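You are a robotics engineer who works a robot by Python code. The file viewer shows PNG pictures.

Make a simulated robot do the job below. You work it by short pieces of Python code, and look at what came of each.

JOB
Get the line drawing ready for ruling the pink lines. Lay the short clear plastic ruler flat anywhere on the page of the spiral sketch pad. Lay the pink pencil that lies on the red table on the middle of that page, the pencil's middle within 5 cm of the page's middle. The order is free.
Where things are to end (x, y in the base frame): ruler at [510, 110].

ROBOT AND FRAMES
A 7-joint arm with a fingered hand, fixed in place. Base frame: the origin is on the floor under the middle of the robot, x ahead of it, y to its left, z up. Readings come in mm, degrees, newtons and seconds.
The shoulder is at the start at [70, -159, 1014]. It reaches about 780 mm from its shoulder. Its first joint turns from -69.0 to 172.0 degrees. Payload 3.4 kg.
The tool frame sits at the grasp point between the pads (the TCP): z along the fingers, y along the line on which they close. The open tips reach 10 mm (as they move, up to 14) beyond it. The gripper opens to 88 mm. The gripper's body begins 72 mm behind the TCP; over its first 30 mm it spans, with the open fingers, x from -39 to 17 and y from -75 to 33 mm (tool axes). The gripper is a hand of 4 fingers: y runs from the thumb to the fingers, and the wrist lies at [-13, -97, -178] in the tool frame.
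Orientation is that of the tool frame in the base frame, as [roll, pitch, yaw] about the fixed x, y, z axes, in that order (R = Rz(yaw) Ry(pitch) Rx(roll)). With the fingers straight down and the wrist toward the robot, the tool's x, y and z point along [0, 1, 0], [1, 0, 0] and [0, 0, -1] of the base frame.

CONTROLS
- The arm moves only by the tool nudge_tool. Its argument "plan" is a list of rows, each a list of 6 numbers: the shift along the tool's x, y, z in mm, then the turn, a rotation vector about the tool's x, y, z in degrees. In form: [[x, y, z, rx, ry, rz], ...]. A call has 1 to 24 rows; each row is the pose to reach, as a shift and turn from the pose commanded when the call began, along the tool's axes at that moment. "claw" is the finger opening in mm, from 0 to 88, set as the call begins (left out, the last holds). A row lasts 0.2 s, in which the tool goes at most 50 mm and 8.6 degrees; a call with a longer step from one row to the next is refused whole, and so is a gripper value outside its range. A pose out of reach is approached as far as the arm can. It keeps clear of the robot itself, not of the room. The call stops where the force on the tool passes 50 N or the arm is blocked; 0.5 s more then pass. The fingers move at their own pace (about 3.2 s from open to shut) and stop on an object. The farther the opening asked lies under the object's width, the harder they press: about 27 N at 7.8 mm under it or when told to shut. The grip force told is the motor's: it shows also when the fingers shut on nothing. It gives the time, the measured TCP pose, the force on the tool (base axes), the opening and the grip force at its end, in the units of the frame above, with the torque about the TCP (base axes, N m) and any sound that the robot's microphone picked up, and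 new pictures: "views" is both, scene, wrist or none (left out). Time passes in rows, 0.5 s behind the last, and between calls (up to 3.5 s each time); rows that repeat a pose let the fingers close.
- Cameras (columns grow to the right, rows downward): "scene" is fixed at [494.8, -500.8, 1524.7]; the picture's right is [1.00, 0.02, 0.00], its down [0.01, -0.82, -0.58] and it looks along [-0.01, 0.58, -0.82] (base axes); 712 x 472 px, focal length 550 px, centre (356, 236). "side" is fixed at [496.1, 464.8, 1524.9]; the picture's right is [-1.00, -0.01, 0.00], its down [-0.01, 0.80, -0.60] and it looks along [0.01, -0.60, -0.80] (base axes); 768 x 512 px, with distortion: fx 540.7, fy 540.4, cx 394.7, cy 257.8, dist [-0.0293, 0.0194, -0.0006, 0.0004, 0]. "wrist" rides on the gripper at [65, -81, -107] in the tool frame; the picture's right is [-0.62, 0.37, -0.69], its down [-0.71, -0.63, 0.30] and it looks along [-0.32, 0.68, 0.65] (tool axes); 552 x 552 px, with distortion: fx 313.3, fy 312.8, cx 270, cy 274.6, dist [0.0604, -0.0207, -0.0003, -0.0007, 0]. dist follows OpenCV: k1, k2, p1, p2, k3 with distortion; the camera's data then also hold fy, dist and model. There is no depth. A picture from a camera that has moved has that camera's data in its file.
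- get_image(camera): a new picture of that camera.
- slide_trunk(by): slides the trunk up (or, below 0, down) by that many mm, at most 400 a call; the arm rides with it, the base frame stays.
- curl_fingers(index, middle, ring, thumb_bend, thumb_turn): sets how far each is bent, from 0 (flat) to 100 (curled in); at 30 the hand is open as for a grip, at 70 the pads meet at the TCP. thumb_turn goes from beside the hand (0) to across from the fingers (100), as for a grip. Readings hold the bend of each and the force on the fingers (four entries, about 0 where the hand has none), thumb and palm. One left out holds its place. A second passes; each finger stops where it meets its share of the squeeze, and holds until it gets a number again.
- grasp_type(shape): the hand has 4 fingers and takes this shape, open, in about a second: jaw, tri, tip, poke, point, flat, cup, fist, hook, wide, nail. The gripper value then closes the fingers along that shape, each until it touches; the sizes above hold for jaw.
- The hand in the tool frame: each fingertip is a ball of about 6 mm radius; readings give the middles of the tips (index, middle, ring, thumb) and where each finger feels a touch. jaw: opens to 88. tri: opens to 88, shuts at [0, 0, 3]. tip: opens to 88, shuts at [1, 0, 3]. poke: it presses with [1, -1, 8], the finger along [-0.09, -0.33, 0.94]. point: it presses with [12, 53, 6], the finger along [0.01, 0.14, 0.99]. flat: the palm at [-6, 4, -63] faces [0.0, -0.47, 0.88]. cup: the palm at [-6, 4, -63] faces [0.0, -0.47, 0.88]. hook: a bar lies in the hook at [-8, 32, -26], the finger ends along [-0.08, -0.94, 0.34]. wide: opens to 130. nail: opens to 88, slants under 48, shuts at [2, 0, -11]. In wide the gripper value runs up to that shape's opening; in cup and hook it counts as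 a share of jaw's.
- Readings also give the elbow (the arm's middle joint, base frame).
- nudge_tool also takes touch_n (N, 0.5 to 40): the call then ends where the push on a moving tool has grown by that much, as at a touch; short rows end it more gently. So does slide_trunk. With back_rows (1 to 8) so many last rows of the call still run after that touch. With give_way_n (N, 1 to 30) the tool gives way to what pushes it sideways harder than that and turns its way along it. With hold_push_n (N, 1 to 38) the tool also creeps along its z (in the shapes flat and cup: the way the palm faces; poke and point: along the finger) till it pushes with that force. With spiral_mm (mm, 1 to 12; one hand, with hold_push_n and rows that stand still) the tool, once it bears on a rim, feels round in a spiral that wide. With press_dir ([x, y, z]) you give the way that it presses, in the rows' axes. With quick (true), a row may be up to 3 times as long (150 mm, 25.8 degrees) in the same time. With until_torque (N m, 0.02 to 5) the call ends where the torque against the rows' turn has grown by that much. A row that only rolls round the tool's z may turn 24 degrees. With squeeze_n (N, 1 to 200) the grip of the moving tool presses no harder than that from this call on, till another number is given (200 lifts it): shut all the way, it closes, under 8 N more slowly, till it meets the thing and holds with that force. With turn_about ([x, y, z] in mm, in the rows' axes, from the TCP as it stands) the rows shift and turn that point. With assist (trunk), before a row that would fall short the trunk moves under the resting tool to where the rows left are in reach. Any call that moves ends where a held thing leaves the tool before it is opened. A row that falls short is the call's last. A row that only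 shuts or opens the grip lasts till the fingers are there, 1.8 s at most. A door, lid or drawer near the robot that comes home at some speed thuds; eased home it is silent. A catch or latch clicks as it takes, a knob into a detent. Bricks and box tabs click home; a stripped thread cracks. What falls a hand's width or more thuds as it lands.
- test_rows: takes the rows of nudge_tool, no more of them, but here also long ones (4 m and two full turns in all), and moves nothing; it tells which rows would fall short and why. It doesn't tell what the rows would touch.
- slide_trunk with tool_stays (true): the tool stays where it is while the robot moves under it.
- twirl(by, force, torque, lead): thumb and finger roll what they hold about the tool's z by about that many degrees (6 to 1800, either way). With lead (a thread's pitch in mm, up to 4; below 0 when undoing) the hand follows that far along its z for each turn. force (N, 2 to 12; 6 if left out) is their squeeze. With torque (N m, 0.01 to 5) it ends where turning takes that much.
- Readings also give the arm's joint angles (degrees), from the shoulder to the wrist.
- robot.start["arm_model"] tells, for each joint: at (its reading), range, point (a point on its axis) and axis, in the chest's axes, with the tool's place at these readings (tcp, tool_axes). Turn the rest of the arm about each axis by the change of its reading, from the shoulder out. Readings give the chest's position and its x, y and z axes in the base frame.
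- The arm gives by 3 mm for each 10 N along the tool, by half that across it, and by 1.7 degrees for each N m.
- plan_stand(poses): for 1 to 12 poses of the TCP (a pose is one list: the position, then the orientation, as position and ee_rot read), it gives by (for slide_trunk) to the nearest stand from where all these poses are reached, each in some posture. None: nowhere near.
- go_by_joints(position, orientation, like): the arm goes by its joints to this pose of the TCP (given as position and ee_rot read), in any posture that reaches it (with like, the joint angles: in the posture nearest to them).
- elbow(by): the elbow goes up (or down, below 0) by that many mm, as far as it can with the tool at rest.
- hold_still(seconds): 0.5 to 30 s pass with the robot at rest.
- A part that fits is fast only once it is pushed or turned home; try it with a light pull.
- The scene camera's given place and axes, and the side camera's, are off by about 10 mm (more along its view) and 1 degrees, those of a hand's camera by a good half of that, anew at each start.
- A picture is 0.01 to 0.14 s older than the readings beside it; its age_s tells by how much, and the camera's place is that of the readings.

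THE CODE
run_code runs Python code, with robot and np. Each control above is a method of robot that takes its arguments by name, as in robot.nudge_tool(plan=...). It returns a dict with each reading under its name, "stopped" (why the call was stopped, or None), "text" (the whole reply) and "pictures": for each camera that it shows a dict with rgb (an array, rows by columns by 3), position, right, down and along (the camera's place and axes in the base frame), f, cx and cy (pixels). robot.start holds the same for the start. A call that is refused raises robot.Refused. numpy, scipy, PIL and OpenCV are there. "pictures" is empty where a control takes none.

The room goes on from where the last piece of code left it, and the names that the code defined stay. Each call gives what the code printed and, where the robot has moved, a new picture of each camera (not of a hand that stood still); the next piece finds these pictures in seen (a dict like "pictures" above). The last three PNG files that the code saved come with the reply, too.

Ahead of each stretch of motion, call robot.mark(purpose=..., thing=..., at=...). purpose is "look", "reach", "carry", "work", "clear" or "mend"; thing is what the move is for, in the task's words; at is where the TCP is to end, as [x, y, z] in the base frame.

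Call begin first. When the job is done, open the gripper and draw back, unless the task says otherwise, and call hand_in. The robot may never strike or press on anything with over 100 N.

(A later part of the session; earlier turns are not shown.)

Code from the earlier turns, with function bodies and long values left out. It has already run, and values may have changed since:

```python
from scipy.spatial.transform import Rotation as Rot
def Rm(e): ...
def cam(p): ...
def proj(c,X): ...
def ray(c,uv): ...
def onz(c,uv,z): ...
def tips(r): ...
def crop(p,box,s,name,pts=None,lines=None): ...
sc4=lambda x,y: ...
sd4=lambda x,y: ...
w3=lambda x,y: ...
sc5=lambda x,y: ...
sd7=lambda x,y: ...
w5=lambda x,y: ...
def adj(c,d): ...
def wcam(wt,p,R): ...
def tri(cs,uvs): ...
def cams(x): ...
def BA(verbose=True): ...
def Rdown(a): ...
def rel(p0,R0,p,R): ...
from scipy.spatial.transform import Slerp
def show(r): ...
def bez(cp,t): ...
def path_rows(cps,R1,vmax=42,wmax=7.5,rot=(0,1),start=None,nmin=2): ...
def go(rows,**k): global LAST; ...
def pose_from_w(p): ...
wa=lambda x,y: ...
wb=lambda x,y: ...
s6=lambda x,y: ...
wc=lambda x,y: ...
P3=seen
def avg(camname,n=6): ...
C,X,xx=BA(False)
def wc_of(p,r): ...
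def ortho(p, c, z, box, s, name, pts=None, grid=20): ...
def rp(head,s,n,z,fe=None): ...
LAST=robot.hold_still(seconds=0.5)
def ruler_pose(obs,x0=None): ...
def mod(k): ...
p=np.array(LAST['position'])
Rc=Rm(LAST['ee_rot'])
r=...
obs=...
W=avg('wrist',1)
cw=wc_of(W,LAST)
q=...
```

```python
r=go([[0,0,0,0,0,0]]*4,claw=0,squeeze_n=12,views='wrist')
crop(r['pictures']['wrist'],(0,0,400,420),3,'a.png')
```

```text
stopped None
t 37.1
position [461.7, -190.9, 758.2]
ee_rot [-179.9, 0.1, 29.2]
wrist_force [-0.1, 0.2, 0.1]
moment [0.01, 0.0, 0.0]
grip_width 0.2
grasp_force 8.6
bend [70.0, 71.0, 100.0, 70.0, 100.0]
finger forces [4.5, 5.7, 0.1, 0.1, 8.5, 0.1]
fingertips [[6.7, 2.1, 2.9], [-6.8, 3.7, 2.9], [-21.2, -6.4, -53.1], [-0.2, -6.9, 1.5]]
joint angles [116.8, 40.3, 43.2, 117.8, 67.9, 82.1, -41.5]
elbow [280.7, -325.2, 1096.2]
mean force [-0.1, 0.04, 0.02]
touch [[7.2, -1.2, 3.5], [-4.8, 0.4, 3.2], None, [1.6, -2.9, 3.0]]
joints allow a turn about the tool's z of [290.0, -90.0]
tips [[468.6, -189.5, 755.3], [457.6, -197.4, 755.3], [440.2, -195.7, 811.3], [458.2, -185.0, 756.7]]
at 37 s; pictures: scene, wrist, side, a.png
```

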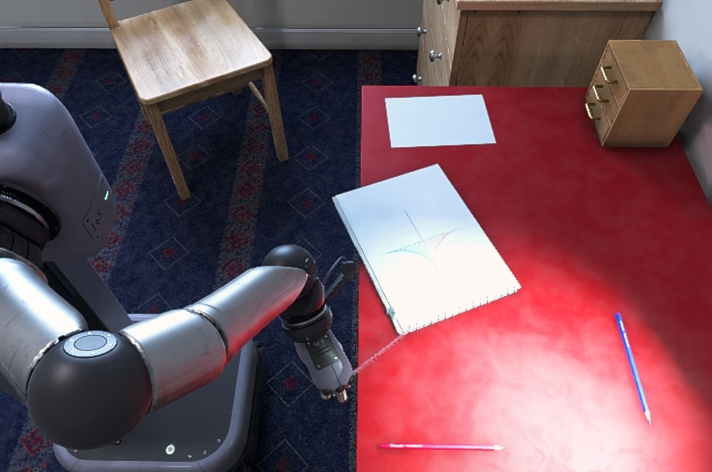

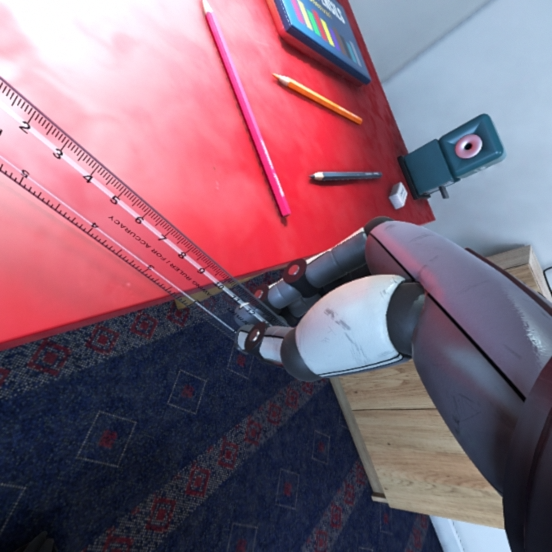

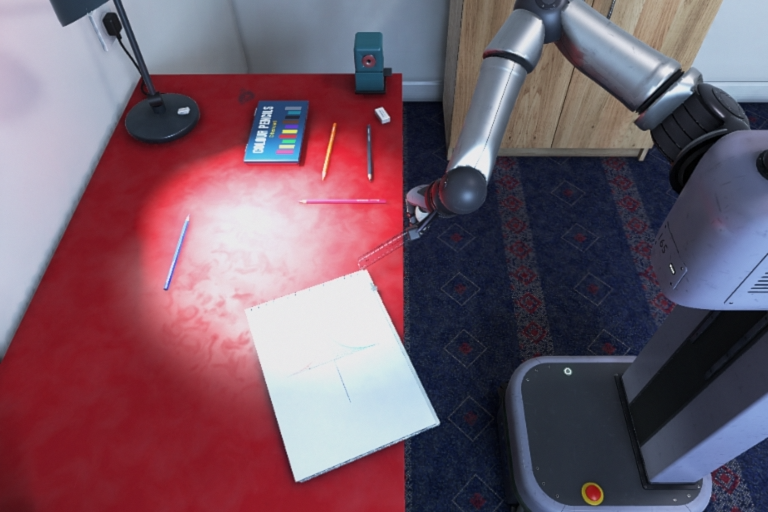

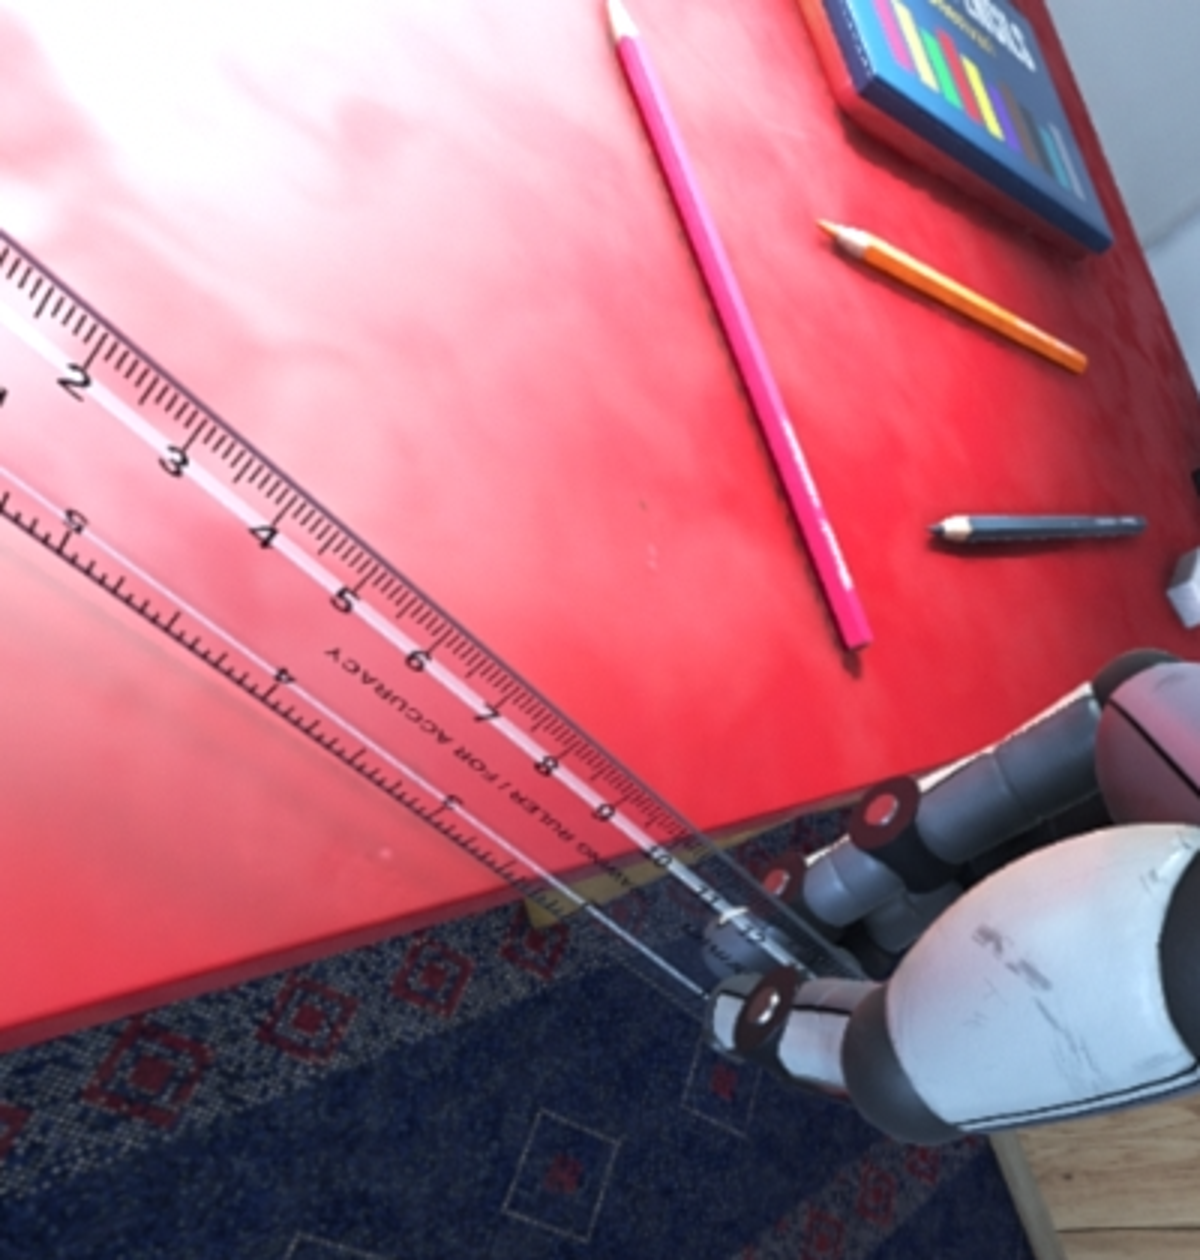

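```python
obs={'c2':(75,382),'c3':(174,461),'c4':(263,536),'c5':(343,601),'c6':(416,660),'c7':(487,714),'c8':(546,766),'c9':(603,812),'c10':(657,856),'i5':(75,521),'i4':(284,676),'i3':(452,802)}
xr=ruler_pose({k:(u/3,v/3) for k,(u,v) in obs.items()},[55,-5,0,-80,0,-5])
Wg=r['pictures']['wrist']
cw=wc_of(Wg,LAST)
ortho(seen['side'],C['side'],750.5,(410,-130,780,280),3,'a.png')
ortho(seen['scene'],C['scene'],750.5,(410,-130,780,280),3,'b.png')
crop(P3['wrist'],(0,300,160,460),6,'c.png')
```

```text
pose in tool [ 55.  -12.7  -1.6 -81.2   1.1  -9.7] rms 0.33
low near [-24.   -1.7  15.8]
low at grip [ 0.7 -5.9 15.3]
low far [133.7 -28.6  12.7]
high at grip [  0.9  -1.  -16.3]
high far [133.9 -23.7 -18.9]
at 37 s; pictures: a.png, b.png, c.png
```

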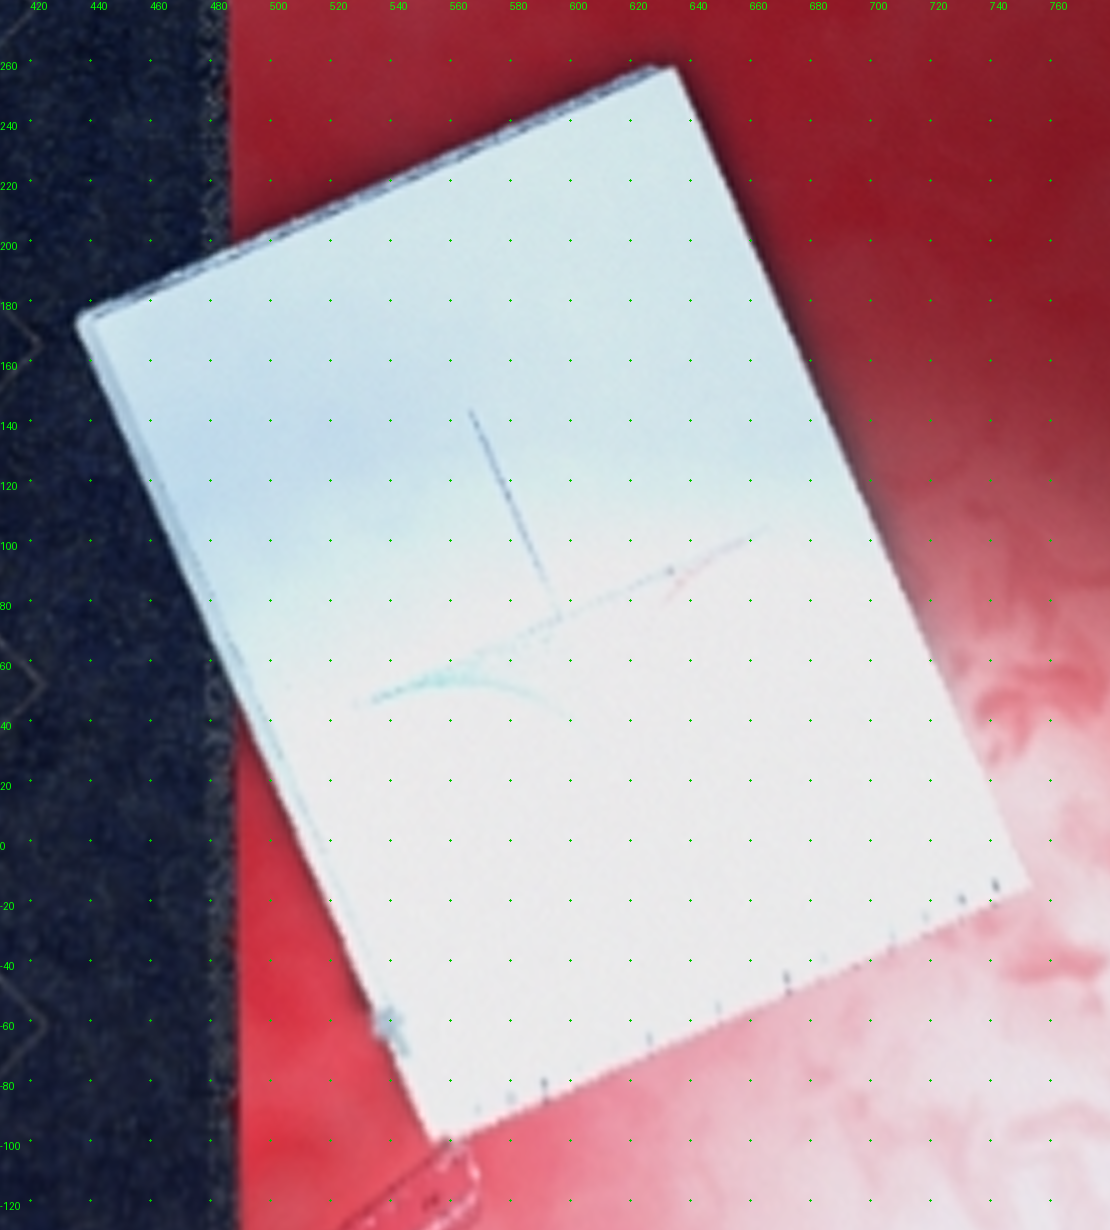

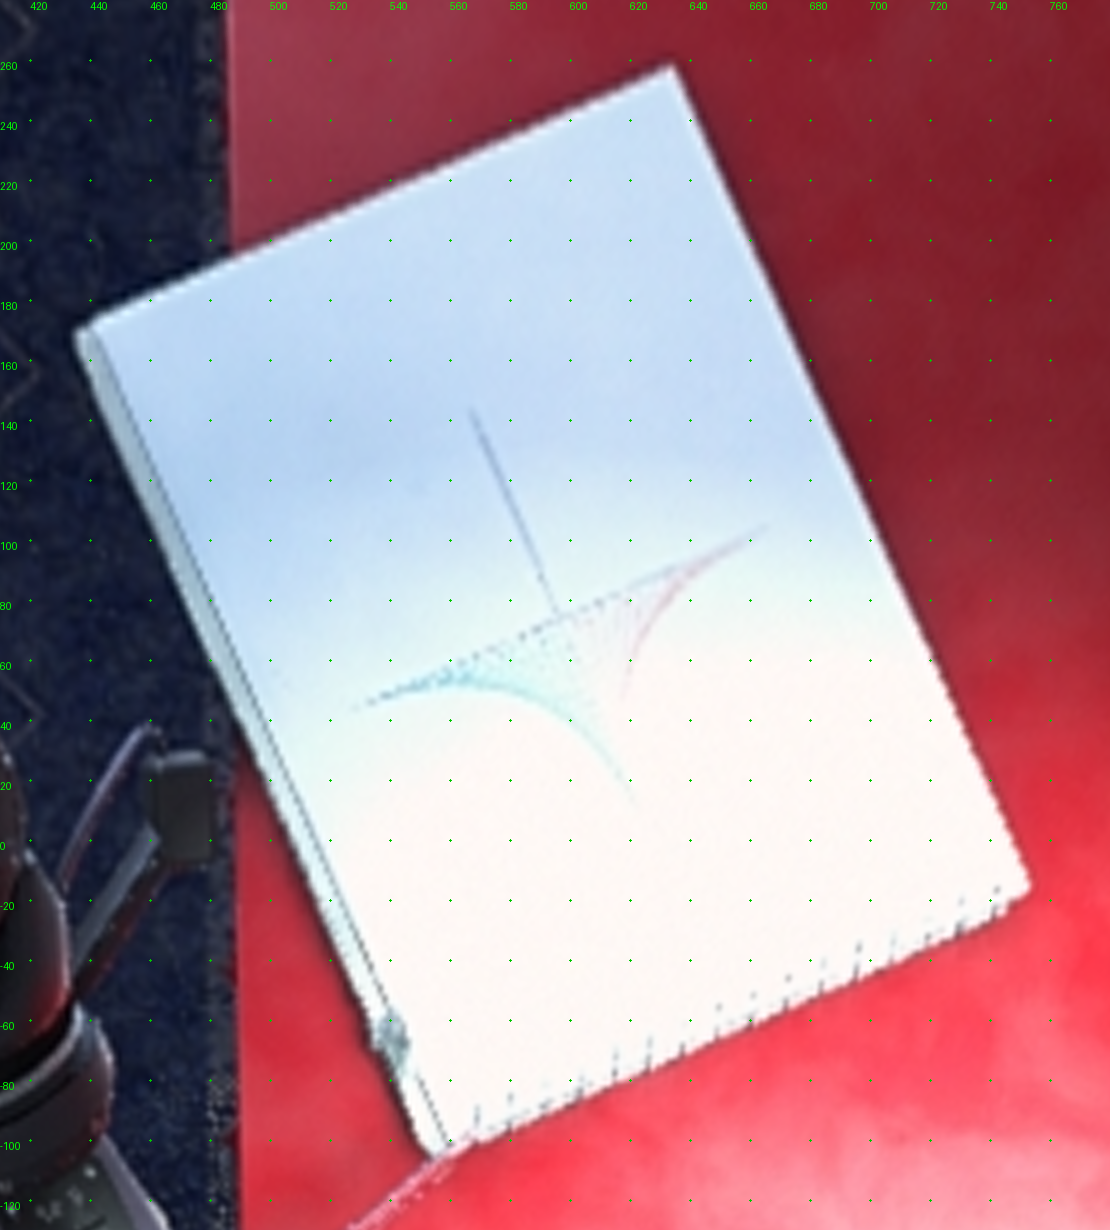

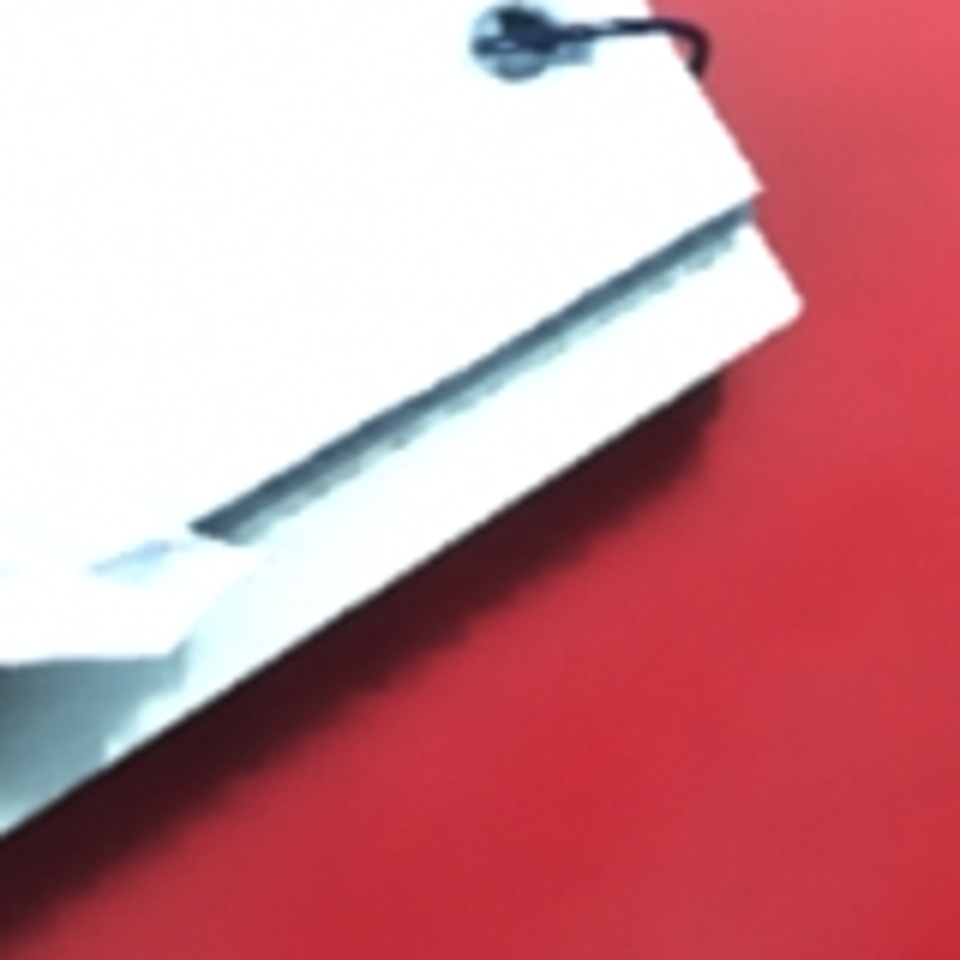

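```python
PC=np.array([597.5,78.2,0]);hu=np.radians(113.5);U=np.array([np.cos(hu),np.sin(hu),0]);V=np.array([U[1],-U[0],0]);Z=np.array([0,0,1.])
def place_pose(xr,zlow,lean=78,u=61,v=-79):
    Rr_=Rot.from_euler('xyz',xr[3:],degrees=True).as_matrix()
    t=np.radians(lean);Yd=V*np.cos(t)+Z*np.sin(t);Rd=np.c_[U,Yd,np.cross(U,Yd)]
    Rt=Rd@Rr_.T; low=Rr_@[0,-16.3,0]+xr[:3]
    return PC+u*U+v*V+zlow*Z-Rt@low,Rt
pt,Rt=place_pose(xr,765);print(pt,Rot.from_matrix(Rt).as_euler('xyz',degrees=True))
p=np.array(LAST['position'])
rows=path_rows([p+[0,-4,60],p+[30,-10,75],pt+[10,-90,45],pt+[0,0,35],pt],Rt,vmax=30,wmax=7,rot=(.1,.93));print(len(rows))
Rc=Rm(LAST['ee_rot']);far=np.array([133.7,-28.6,14])
for w in rows: 
    q=p+Rc@w[:3];print(q.round(0),(q+Rc@Rot.from_rotvec(w[3:],degrees=True).apply(far)).round(0))
print(robot.test_rows(plan=rows)['text'])
```

```text
[529.24943838  53.58103262 780.31606617] [-176.99178014    1.65278942  103.89596762]
16
[ 462. -191.  764.] [ 565. -101.  750.]
[ 463. -192.  776.] [ 566. -102.  762.]
[ 468. -189.  795.] [568. -96. 780.]
[ 479. -175.  810.] [567. -71. 795.]
[ 489. -155.  817.] [564. -41. 802.]
[ 498. -133.  820.] [558. -11. 804.]
[ 505. -111.  822.] [551.  18. 805.]
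[511. -88. 821.] [541.  45. 805.]
[517. -65. 820.] [530.  71. 804.]
[521. -41. 818.] [519.  95. 802.]
[525. -18. 815.] [506. 117. 798.]
[528.   5. 811.] [493. 137. 794.]
[529.  28. 804.] [479. 154. 788.]
[530.  45. 796.] [469. 167. 779.]
[529.  53. 786.] [469. 175. 770.]
[529.  54. 780.] [469. 176. 764.]
every row is in reach
fingertips at the last pose, as now bent (base frame): [[529.0, 60.0, 774.0], [535.0, 47.0, 775.0], [531.0, 33.0, 832.0], [522.0, 51.0, 776.0]]
at 37 s; pictures: scene, wrist, side
```

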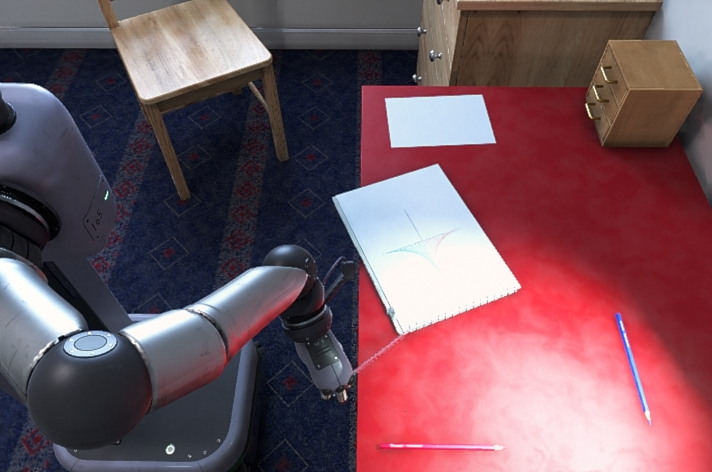

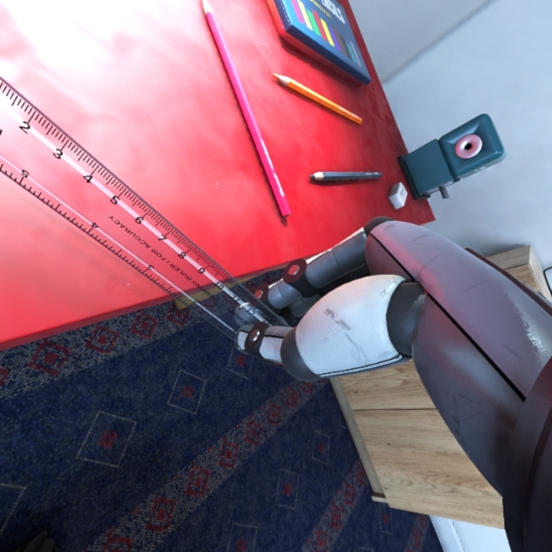

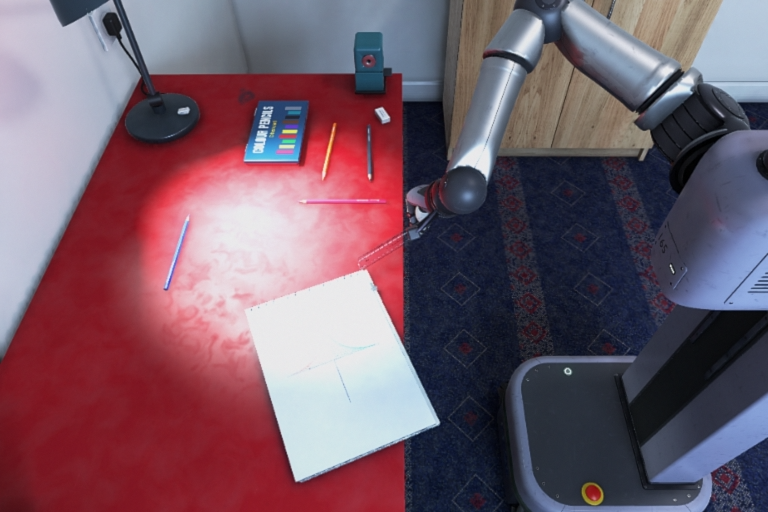

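```python
rows=path_rows([p+[-3,-20,55],p+[30,-10,80],pt+[10,-90,45],pt+[0,0,35],pt],Rt,vmax=28,wmax=7,rot=(.11,.93));print(len(rows))
robot.mark(purpose='carry',thing='short clear plastic ruler',at=[float(pt[0]),float(pt[1]),766.])
r=go(rows,views='wrist')
crop(r['pictures']['wrist'],(0,0,400,420),3,'a.png')
```

```text
16
stopped None
t 41.4
position [529.2, 52.2, 777.1]
ee_rot [-176.9, 1.6, 103.5]
wrist_force [0.1, 0.4, 0.4]
moment [0.0, 0.03, 0.02]
grip_width 0.2
grasp_force 8.3
bend [70.0, 71.0, 100.0, 70.0, 100.0]
finger forces [4.7, 5.8, 0.0, 0.0, 8.6, 0.1]
fingertips [[6.7, 2.1, 2.9], [-8.2, 2.7, 3.1], [-21.0, -3.6, -56.2], [-0.2, -6.9, 1.5]]
joint angles [109.6, 16.3, 57.1, 97.3, 68.5, 50.4, -100.6]
elbow [332.0, -217.5, 1090.2]
touch [[6.6, -1.6, 3.1], [-6.3, 0.0, 3.6], None, [-0.2, -3.4, 3.1]]
joints allow a turn about the tool's z of [110.0, -40.0]
tips [[529.5, 59.1, 773.9], [533.6, 44.7, 774.1], [533.2, 33.2, 834.0], [522.5, 50.3, 776.0]]
at 41 s; pictures: scene, wrist, side, a.png
```

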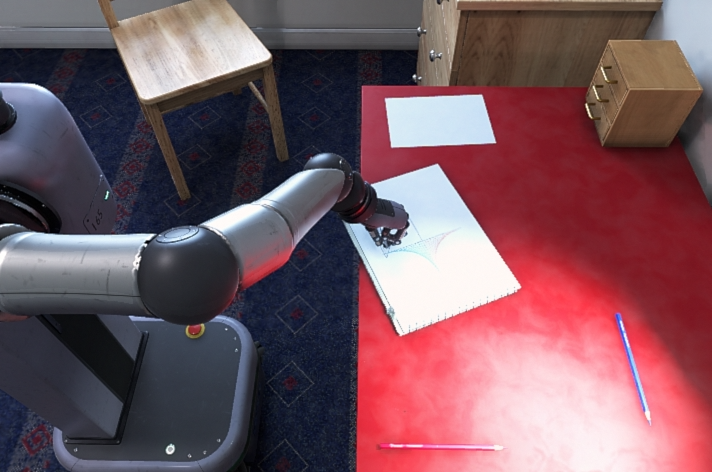

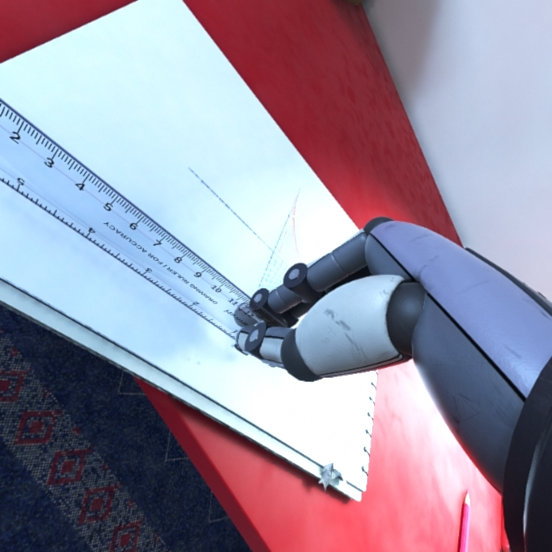

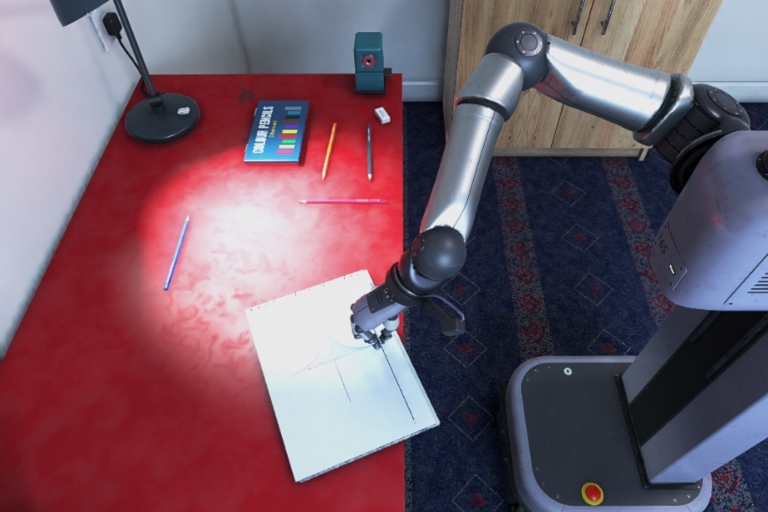

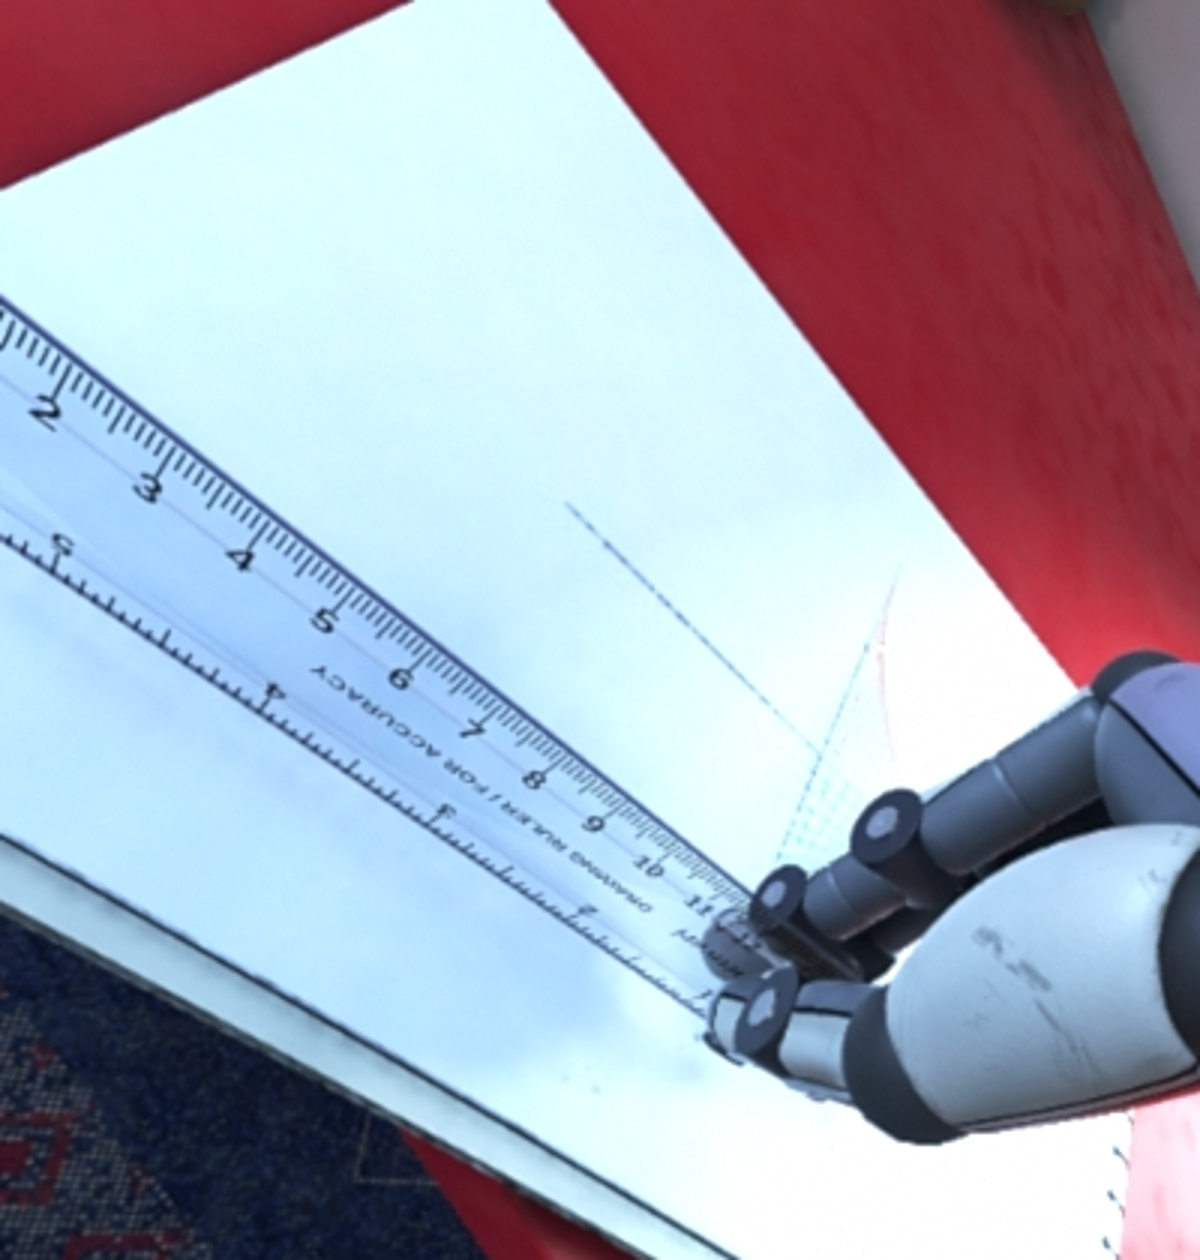

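```python
obs={'c2':(46,412),'c3':(148,487),'c4':(240,558),'c5':(324,621),'c6':(400,679),'c7':(472,729),'c8':(535,780),'c9':(595,823),'c10':(649,866),'c11':(699,906),'i5':(62,544),'i4':(272,692),'i3':(443,811),'i2':(585,910)}
xr=ruler_pose({k:(u/3,v/3) for k,(u,v) in obs.items()},xr)
cw=wc_of(r['pictures']['wrist'],r)
for u in [(0,835),(735,1258),(0,190),(413,0),(548,0),(1080,687),(566,502),(821,755)]:
    q=onz(cw,(u[0]/3,u[1]/3),750.5);print(q.round(1),((q-PC)@U).round(1),((q-PC)@V).round(1))
pt,Rt=place_pose(xr,750.5);print(pt,Rot.from_matrix(Rt).as_euler('xyz',degrees=True))
```

```text
pose in tool [ 54.6 -13.9   0.3 -84.8   0.4 -11.1] rms 0.53
low near [-24.1  -0.   16.7]
low at grip [ 0.5 -4.8 16.6]
low far [133.  -30.7  15.7]
high at grip [  0.8  -2.  -15.3]
high far [133.3 -27.8 -16.1]
[461.1 123.  750.5] 95.4 -107.2
[510.8   8.4 750.5] -29.4 -107.3
[505.2 201.3 750.5] 149.7 -35.5
[598.8 241.7 750.5] 149.4 66.4
[639.6 248.4 750.5] 139.3 106.5
[730.9  38.3 750.5] -89.8 106.4
[566.8 143.  750.5] 71.7 -2.3
[597.1  72.5 750.5] -5.0 -2.6
[529.27836227  53.665532   766.70365538] [-173.38927801    1.64945955  102.564562  ]
at 41 s; pictures: none, as the robot has not moved
```

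```python
pt,Rt=place_pose(xr,750.5,lean=80)
p=np.array(LAST['position']);Rc=Rm(LAST['ee_rot'])
sl=Slerp([0,1],Rot.from_matrix([Rc,Rt]))
rows=[]
for g_,dz in [(.5,7),(1,4),(1,2),(1,.7),(1,-.5),(1,-1.5)]:
    q=p+(pt-p)*g_;q[2]=pt[2]+dz;rows.append([float(a) for a in rel(p,Rc,q,sl(g_).as_matrix())])
r=go(rows,touch_n=1.5,views='wrist')
crop(r['pictures']['wrist'],(0,0,400,420),3,'a.png')
```

```text
stopped stopped in row 6: the force on the tool changed by as much as was asked; the commanded pose now lies on the row's line, as far along as the tool got
t 43.2
position [528.8, 54.4, 768.8]
ee_rot [-175.4, 1.6, 102.5]
wrist_force [-0.4, -0.5, -0.5]
moment [0.02, -0.03, 0.02]
grip_width 0.2
grasp_force 9.2
bend [69.0, 71.0, 100.0, 69.0, 100.0]
finger forces [4.8, 6.9, 0.0, 0.0, 9.6, 0.0]
fingertips [[7.5, 3.1, 2.7], [-8.2, 2.7, 3.1], [-21.0, -3.6, -56.2], [-0.2, -6.9, 1.5]]
joint angles [108.6, 15.1, 56.8, 95.6, 70.0, 50.8, -100.9]
elbow [336.1, -208.2, 1085.6]
touch [[7.3, -1.7, 3.3], [-6.6, 1.2, 4.0], None, [1.0, -3.0, 1.9]]
joints allow a turn about the tool's z of [110.0, -40.0]
stopped in row 6 the force on the tool changed by as much as was asked; the commanded pose now lies on the row's line, as far along as the tool got
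tips [[530.0, 62.3, 765.7], [533.0, 46.8, 765.7], [533.9, 35.6, 825.7], [522.0, 52.7, 767.9]]
at 43 s; pictures: scene, wrist, side, a.png
```

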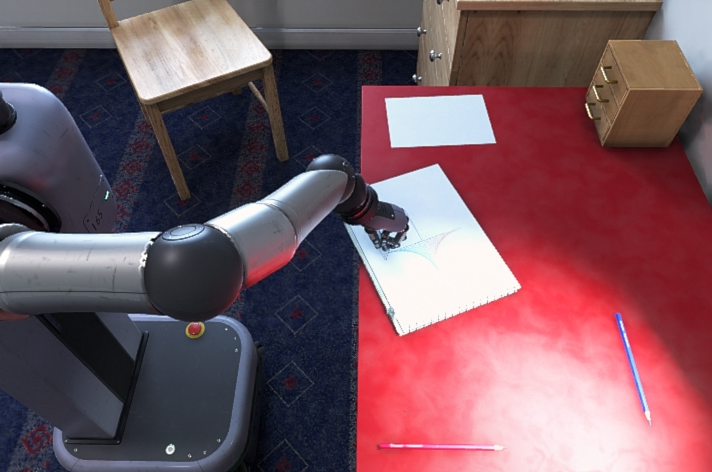

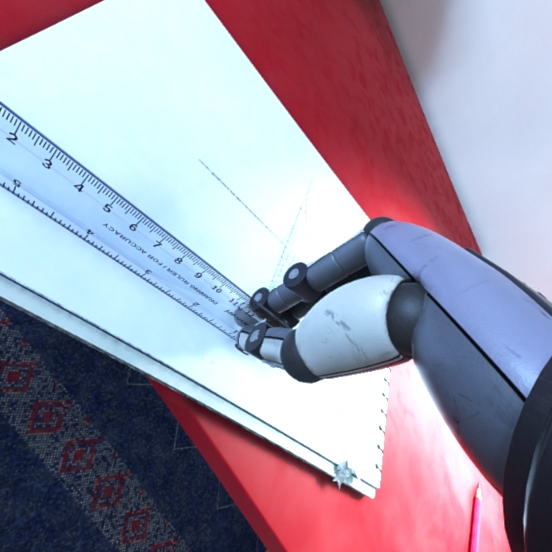

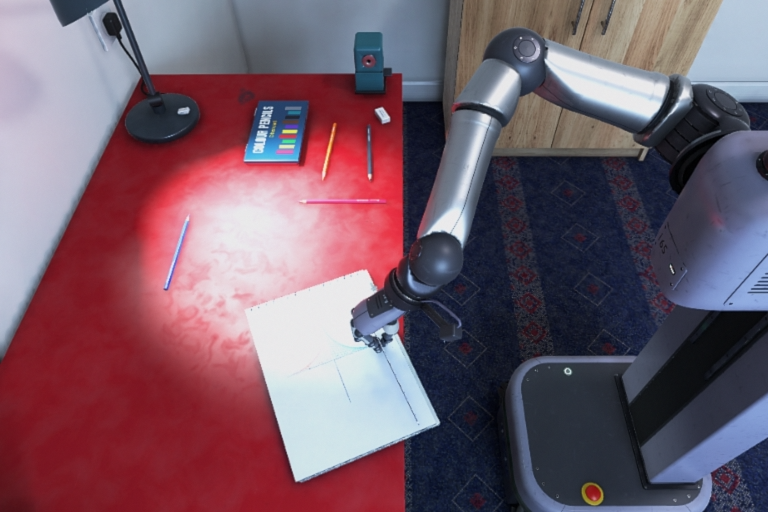

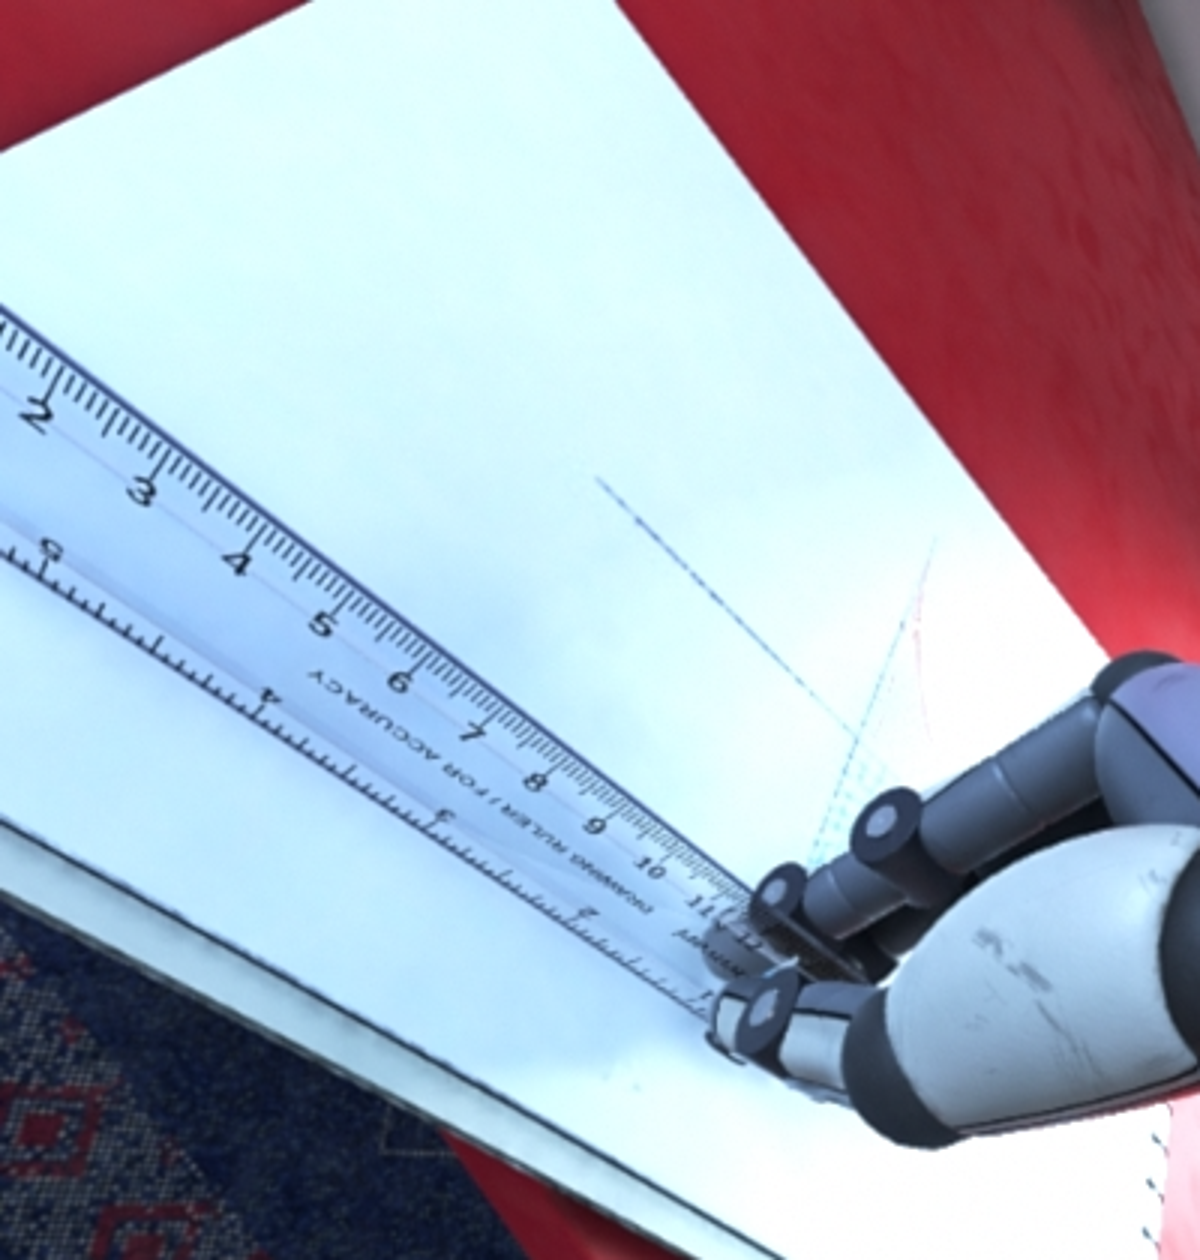

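```python
p=np.array(LAST['position']);Rc=Rm(LAST['ee_rot'])
rows=[[float(a) for a in Rc.T@(V*dv+Z*dz)]+[0,0,0] for dv,dz in [(1,-1.2),(3.5,-1.5),(6,-1.5),(8,-1.5),(9.5,-1.5),(10.5,-1),(11,-.5),(11,0)]]
robot.mark(purpose='carry',thing='short clear plastic ruler',at=[float(a) for a in p+V*11])
r=go(rows,claw=44,views='wrist')
ortho(r['pictures']['wrist'],wc_of(r['pictures']['wrist'],r),751.5,(420,0,640,220),5,'a.png',tips(r)[[0,1,3]])
```

```text
stopped None
t 45.0
position [539.4, 58.9, 768.2]
ee_rot [-175.4, 1.6, 102.5]
wrist_force [-0.2, -0.3, -0.1]
moment [0.01, -0.02, 0.02]
grip_width 43.7
grasp_force 0.0
bend [50.0, 50.0, 95.0, 50.0, 100.0]
finger forces [0.0, 0.0, 0.0, 0.0, 0.0, 0.1]
fingertips [[7.5, 27.7, 4.0], [-7.8, 27.7, 3.0], [-21.0, -5.6, -46.9], [-0.6, -27.6, 2.7]]
joint angles [107.7, 13.6, 57.1, 92.1, 71.5, 50.3, -103.1]
elbow [338.8, -200.6, 1083.6]
joints allow a turn about the tool's z of [100.0, -40.0]
tips [[564.5, 72.0, 761.8], [567.8, 57.1, 763.2], [541.9, 39.3, 816.0], [512.5, 52.3, 767.7]]
at 45 s; pictures: scene, wrist, side, a.png
```

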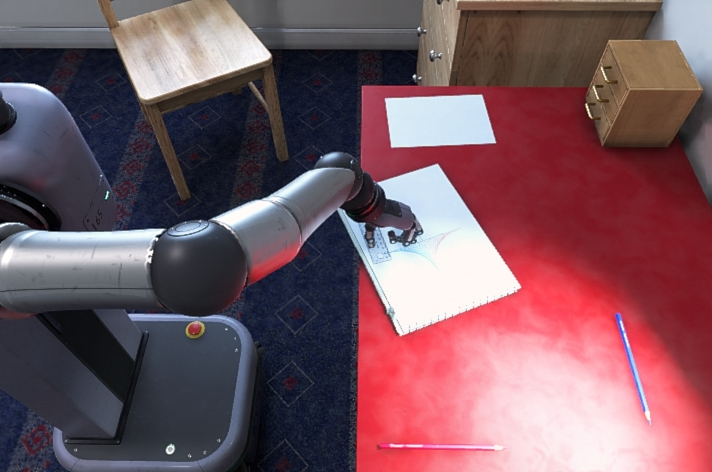

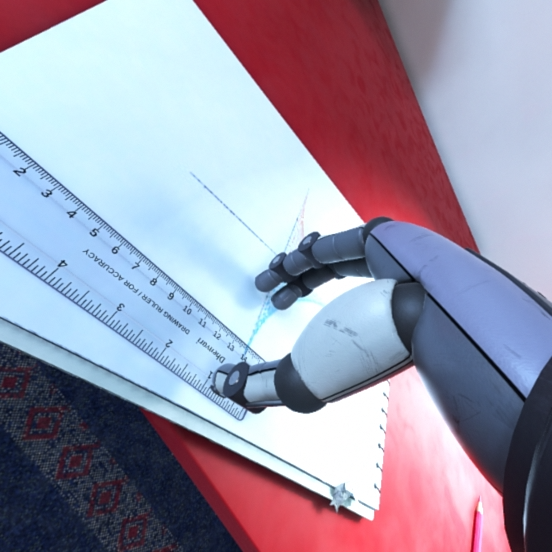

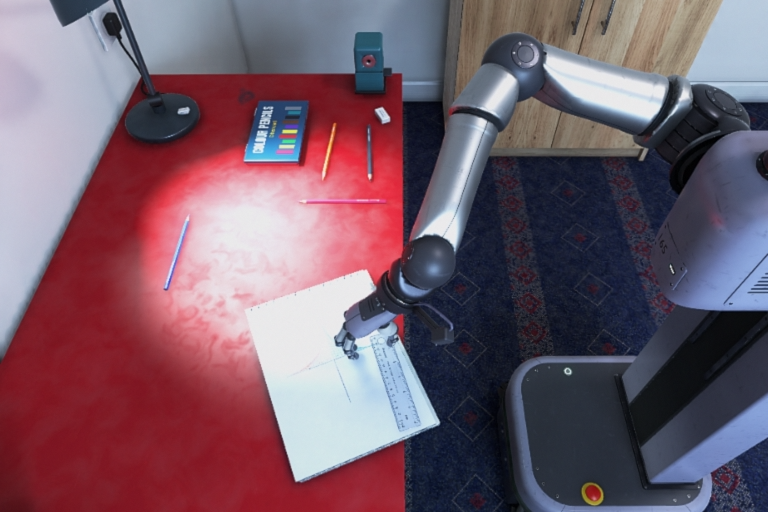

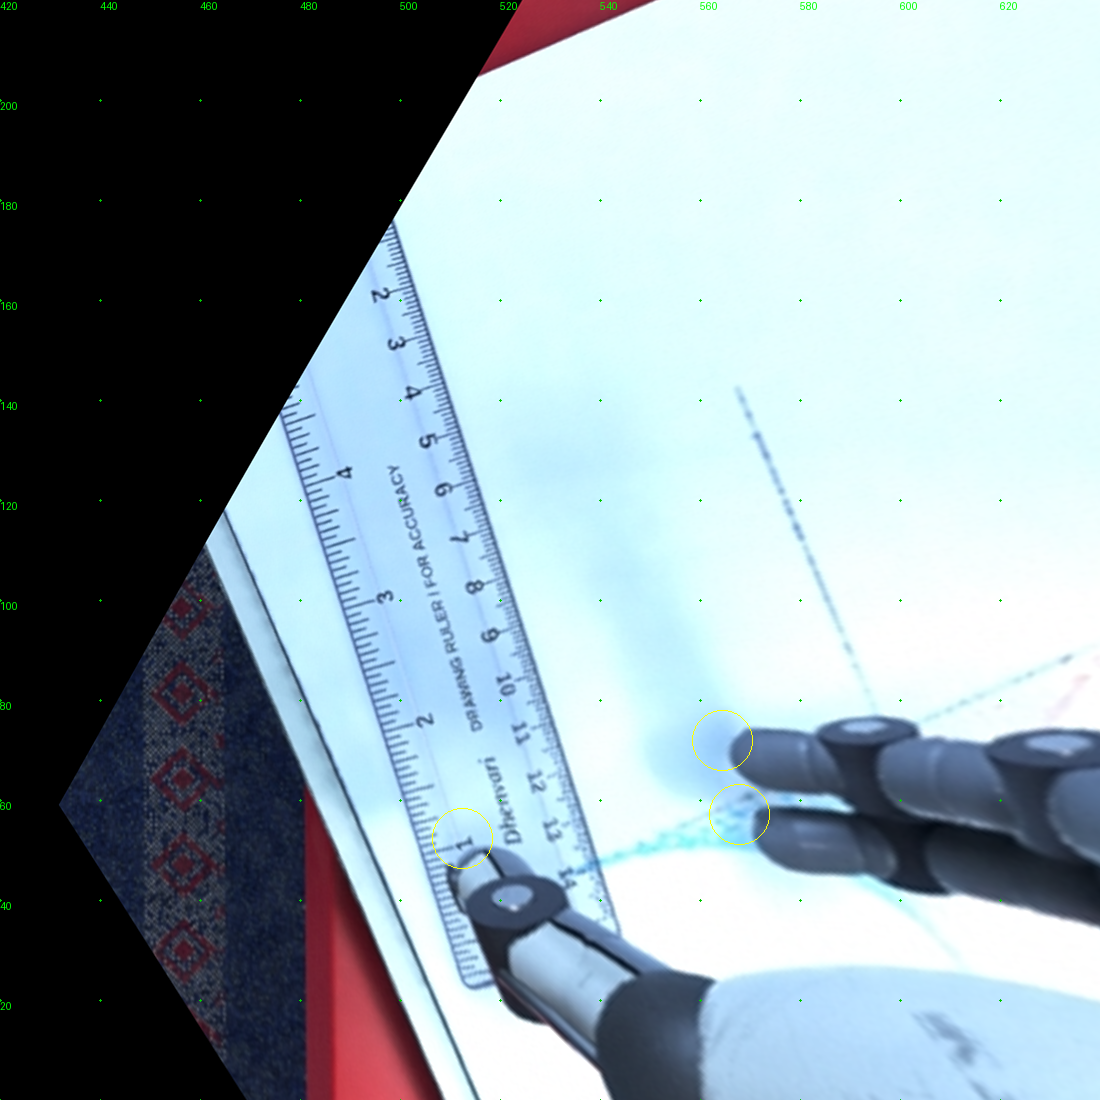

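```python
p=np.array(LAST['position'])
up=p+[4,-12,35]
robot.mark(purpose='clear',thing='short clear plastic ruler',at=[float(a) for a in up])
r=go(path_rows([p+[0,0,20],up],Rdown(4),vmax=18,rot=(.2,1)))
pen=(X['penE']+X['penT'])/2;print(X['penE'],X['penT'],pen)
tg=np.array([605.,pen[1],765])
robot.mark(purpose='reach',thing='pink pencil',at=[605.,float(pen[1]),736.])
LAST=robot.grasp_type(shape='nail')
p=np.array(LAST['position'])
rows=path_rows([p+[20,-100,15],tg+[0,15,55],tg],Rdown(-90),vmax=40,wmax=7.8,rot=(0,.95));print(len(rows))
t=robot.test_rows(plan=rows)['text'];print(t)
if t.startswith('every'):
    r=go(rows,claw=19,views='wrist')
    ortho(r['pictures']['wrist'],wc_of(r['pictures']['wrist'],r),743.7,(500,-370,720,-190),5,'a.png',tips(r)[[0,3]])
```

```text
stopped None
t 46.2
position [544.8, 45.3, 801.2]
ee_rot [-179.9, -0.3, 94.3]
wrist_force [-0.1, 0.2, 0.2]
moment [0.03, 0.0, -0.01]
grip_width 43.7
grasp_force 0.1
bend [50.0, 50.0, 95.0, 50.0, 100.0]
finger forces [0.0, 0.0, 0.0, 0.1, 0.0, 0.0]
fingertips [[7.5, 27.7, 4.0], [-7.8, 27.7, 3.0], [-21.0, -5.6, -46.9], [-0.6, -27.6, 2.7]]
joint angles [112.3, 16.4, 57.5, 97.3, 67.9, 54.2, -91.4]
elbow [332.6, -214.8, 1101.8]
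joints allow a turn about the tool's z of [110.0, -50.0]
tips [[571.9, 54.9, 797.2], [573.0, 39.6, 798.1], [540.9, 23.7, 848.0], [517.3, 42.6, 798.5]]
[ 523.5510186  -270.52526591  743.39140762] [ 698.86707764 -268.8618815   743.57121238] [ 611.20904812 -269.6935737   743.48131   ]
16
every row is in reach
fingertips at the last pose, as now bent (base frame): [[604.0, -319.0, 766.0], [596.0, -266.0, 805.0], [582.0, -263.0, 815.0], [603.0, -219.0, 767.0]]
stopped None
t 51.6
position [602.2, -269.4, 768.6]
ee_rot [179.6, 0.3, -0.1]
wrist_force [-0.9, 1.0, 0.3]
moment [0.01, 0.02, 0.05]
grip_width 19.0
grasp_force 0.1
bend [71.0, 93.0, 95.0, 50.0, 100.0]
finger forces [0.1, 0.0, 0.0, 0.0, 0.0, 0.1]
fingertips [[1.5, 15.8, -10.6], [-7.4, -3.3, -40.0], [-21.0, -6.6, -45.8], [0.7, -16.3, -10.3]]
joint angles [103.1, 25.1, 47.5, 60.3, 87.2, 84.4, -57.0]
elbow [328.7, -258.6, 1052.3]
joints allow a turn about the tool's z of [30.0, -100.0]
tips [[603.7, -285.1, 779.3], [595.0, -265.8, 808.6], [581.5, -262.4, 814.5], [603.0, -253.0, 778.8]]
at 52 s; pictures: scene, wrist, side, a.png
```

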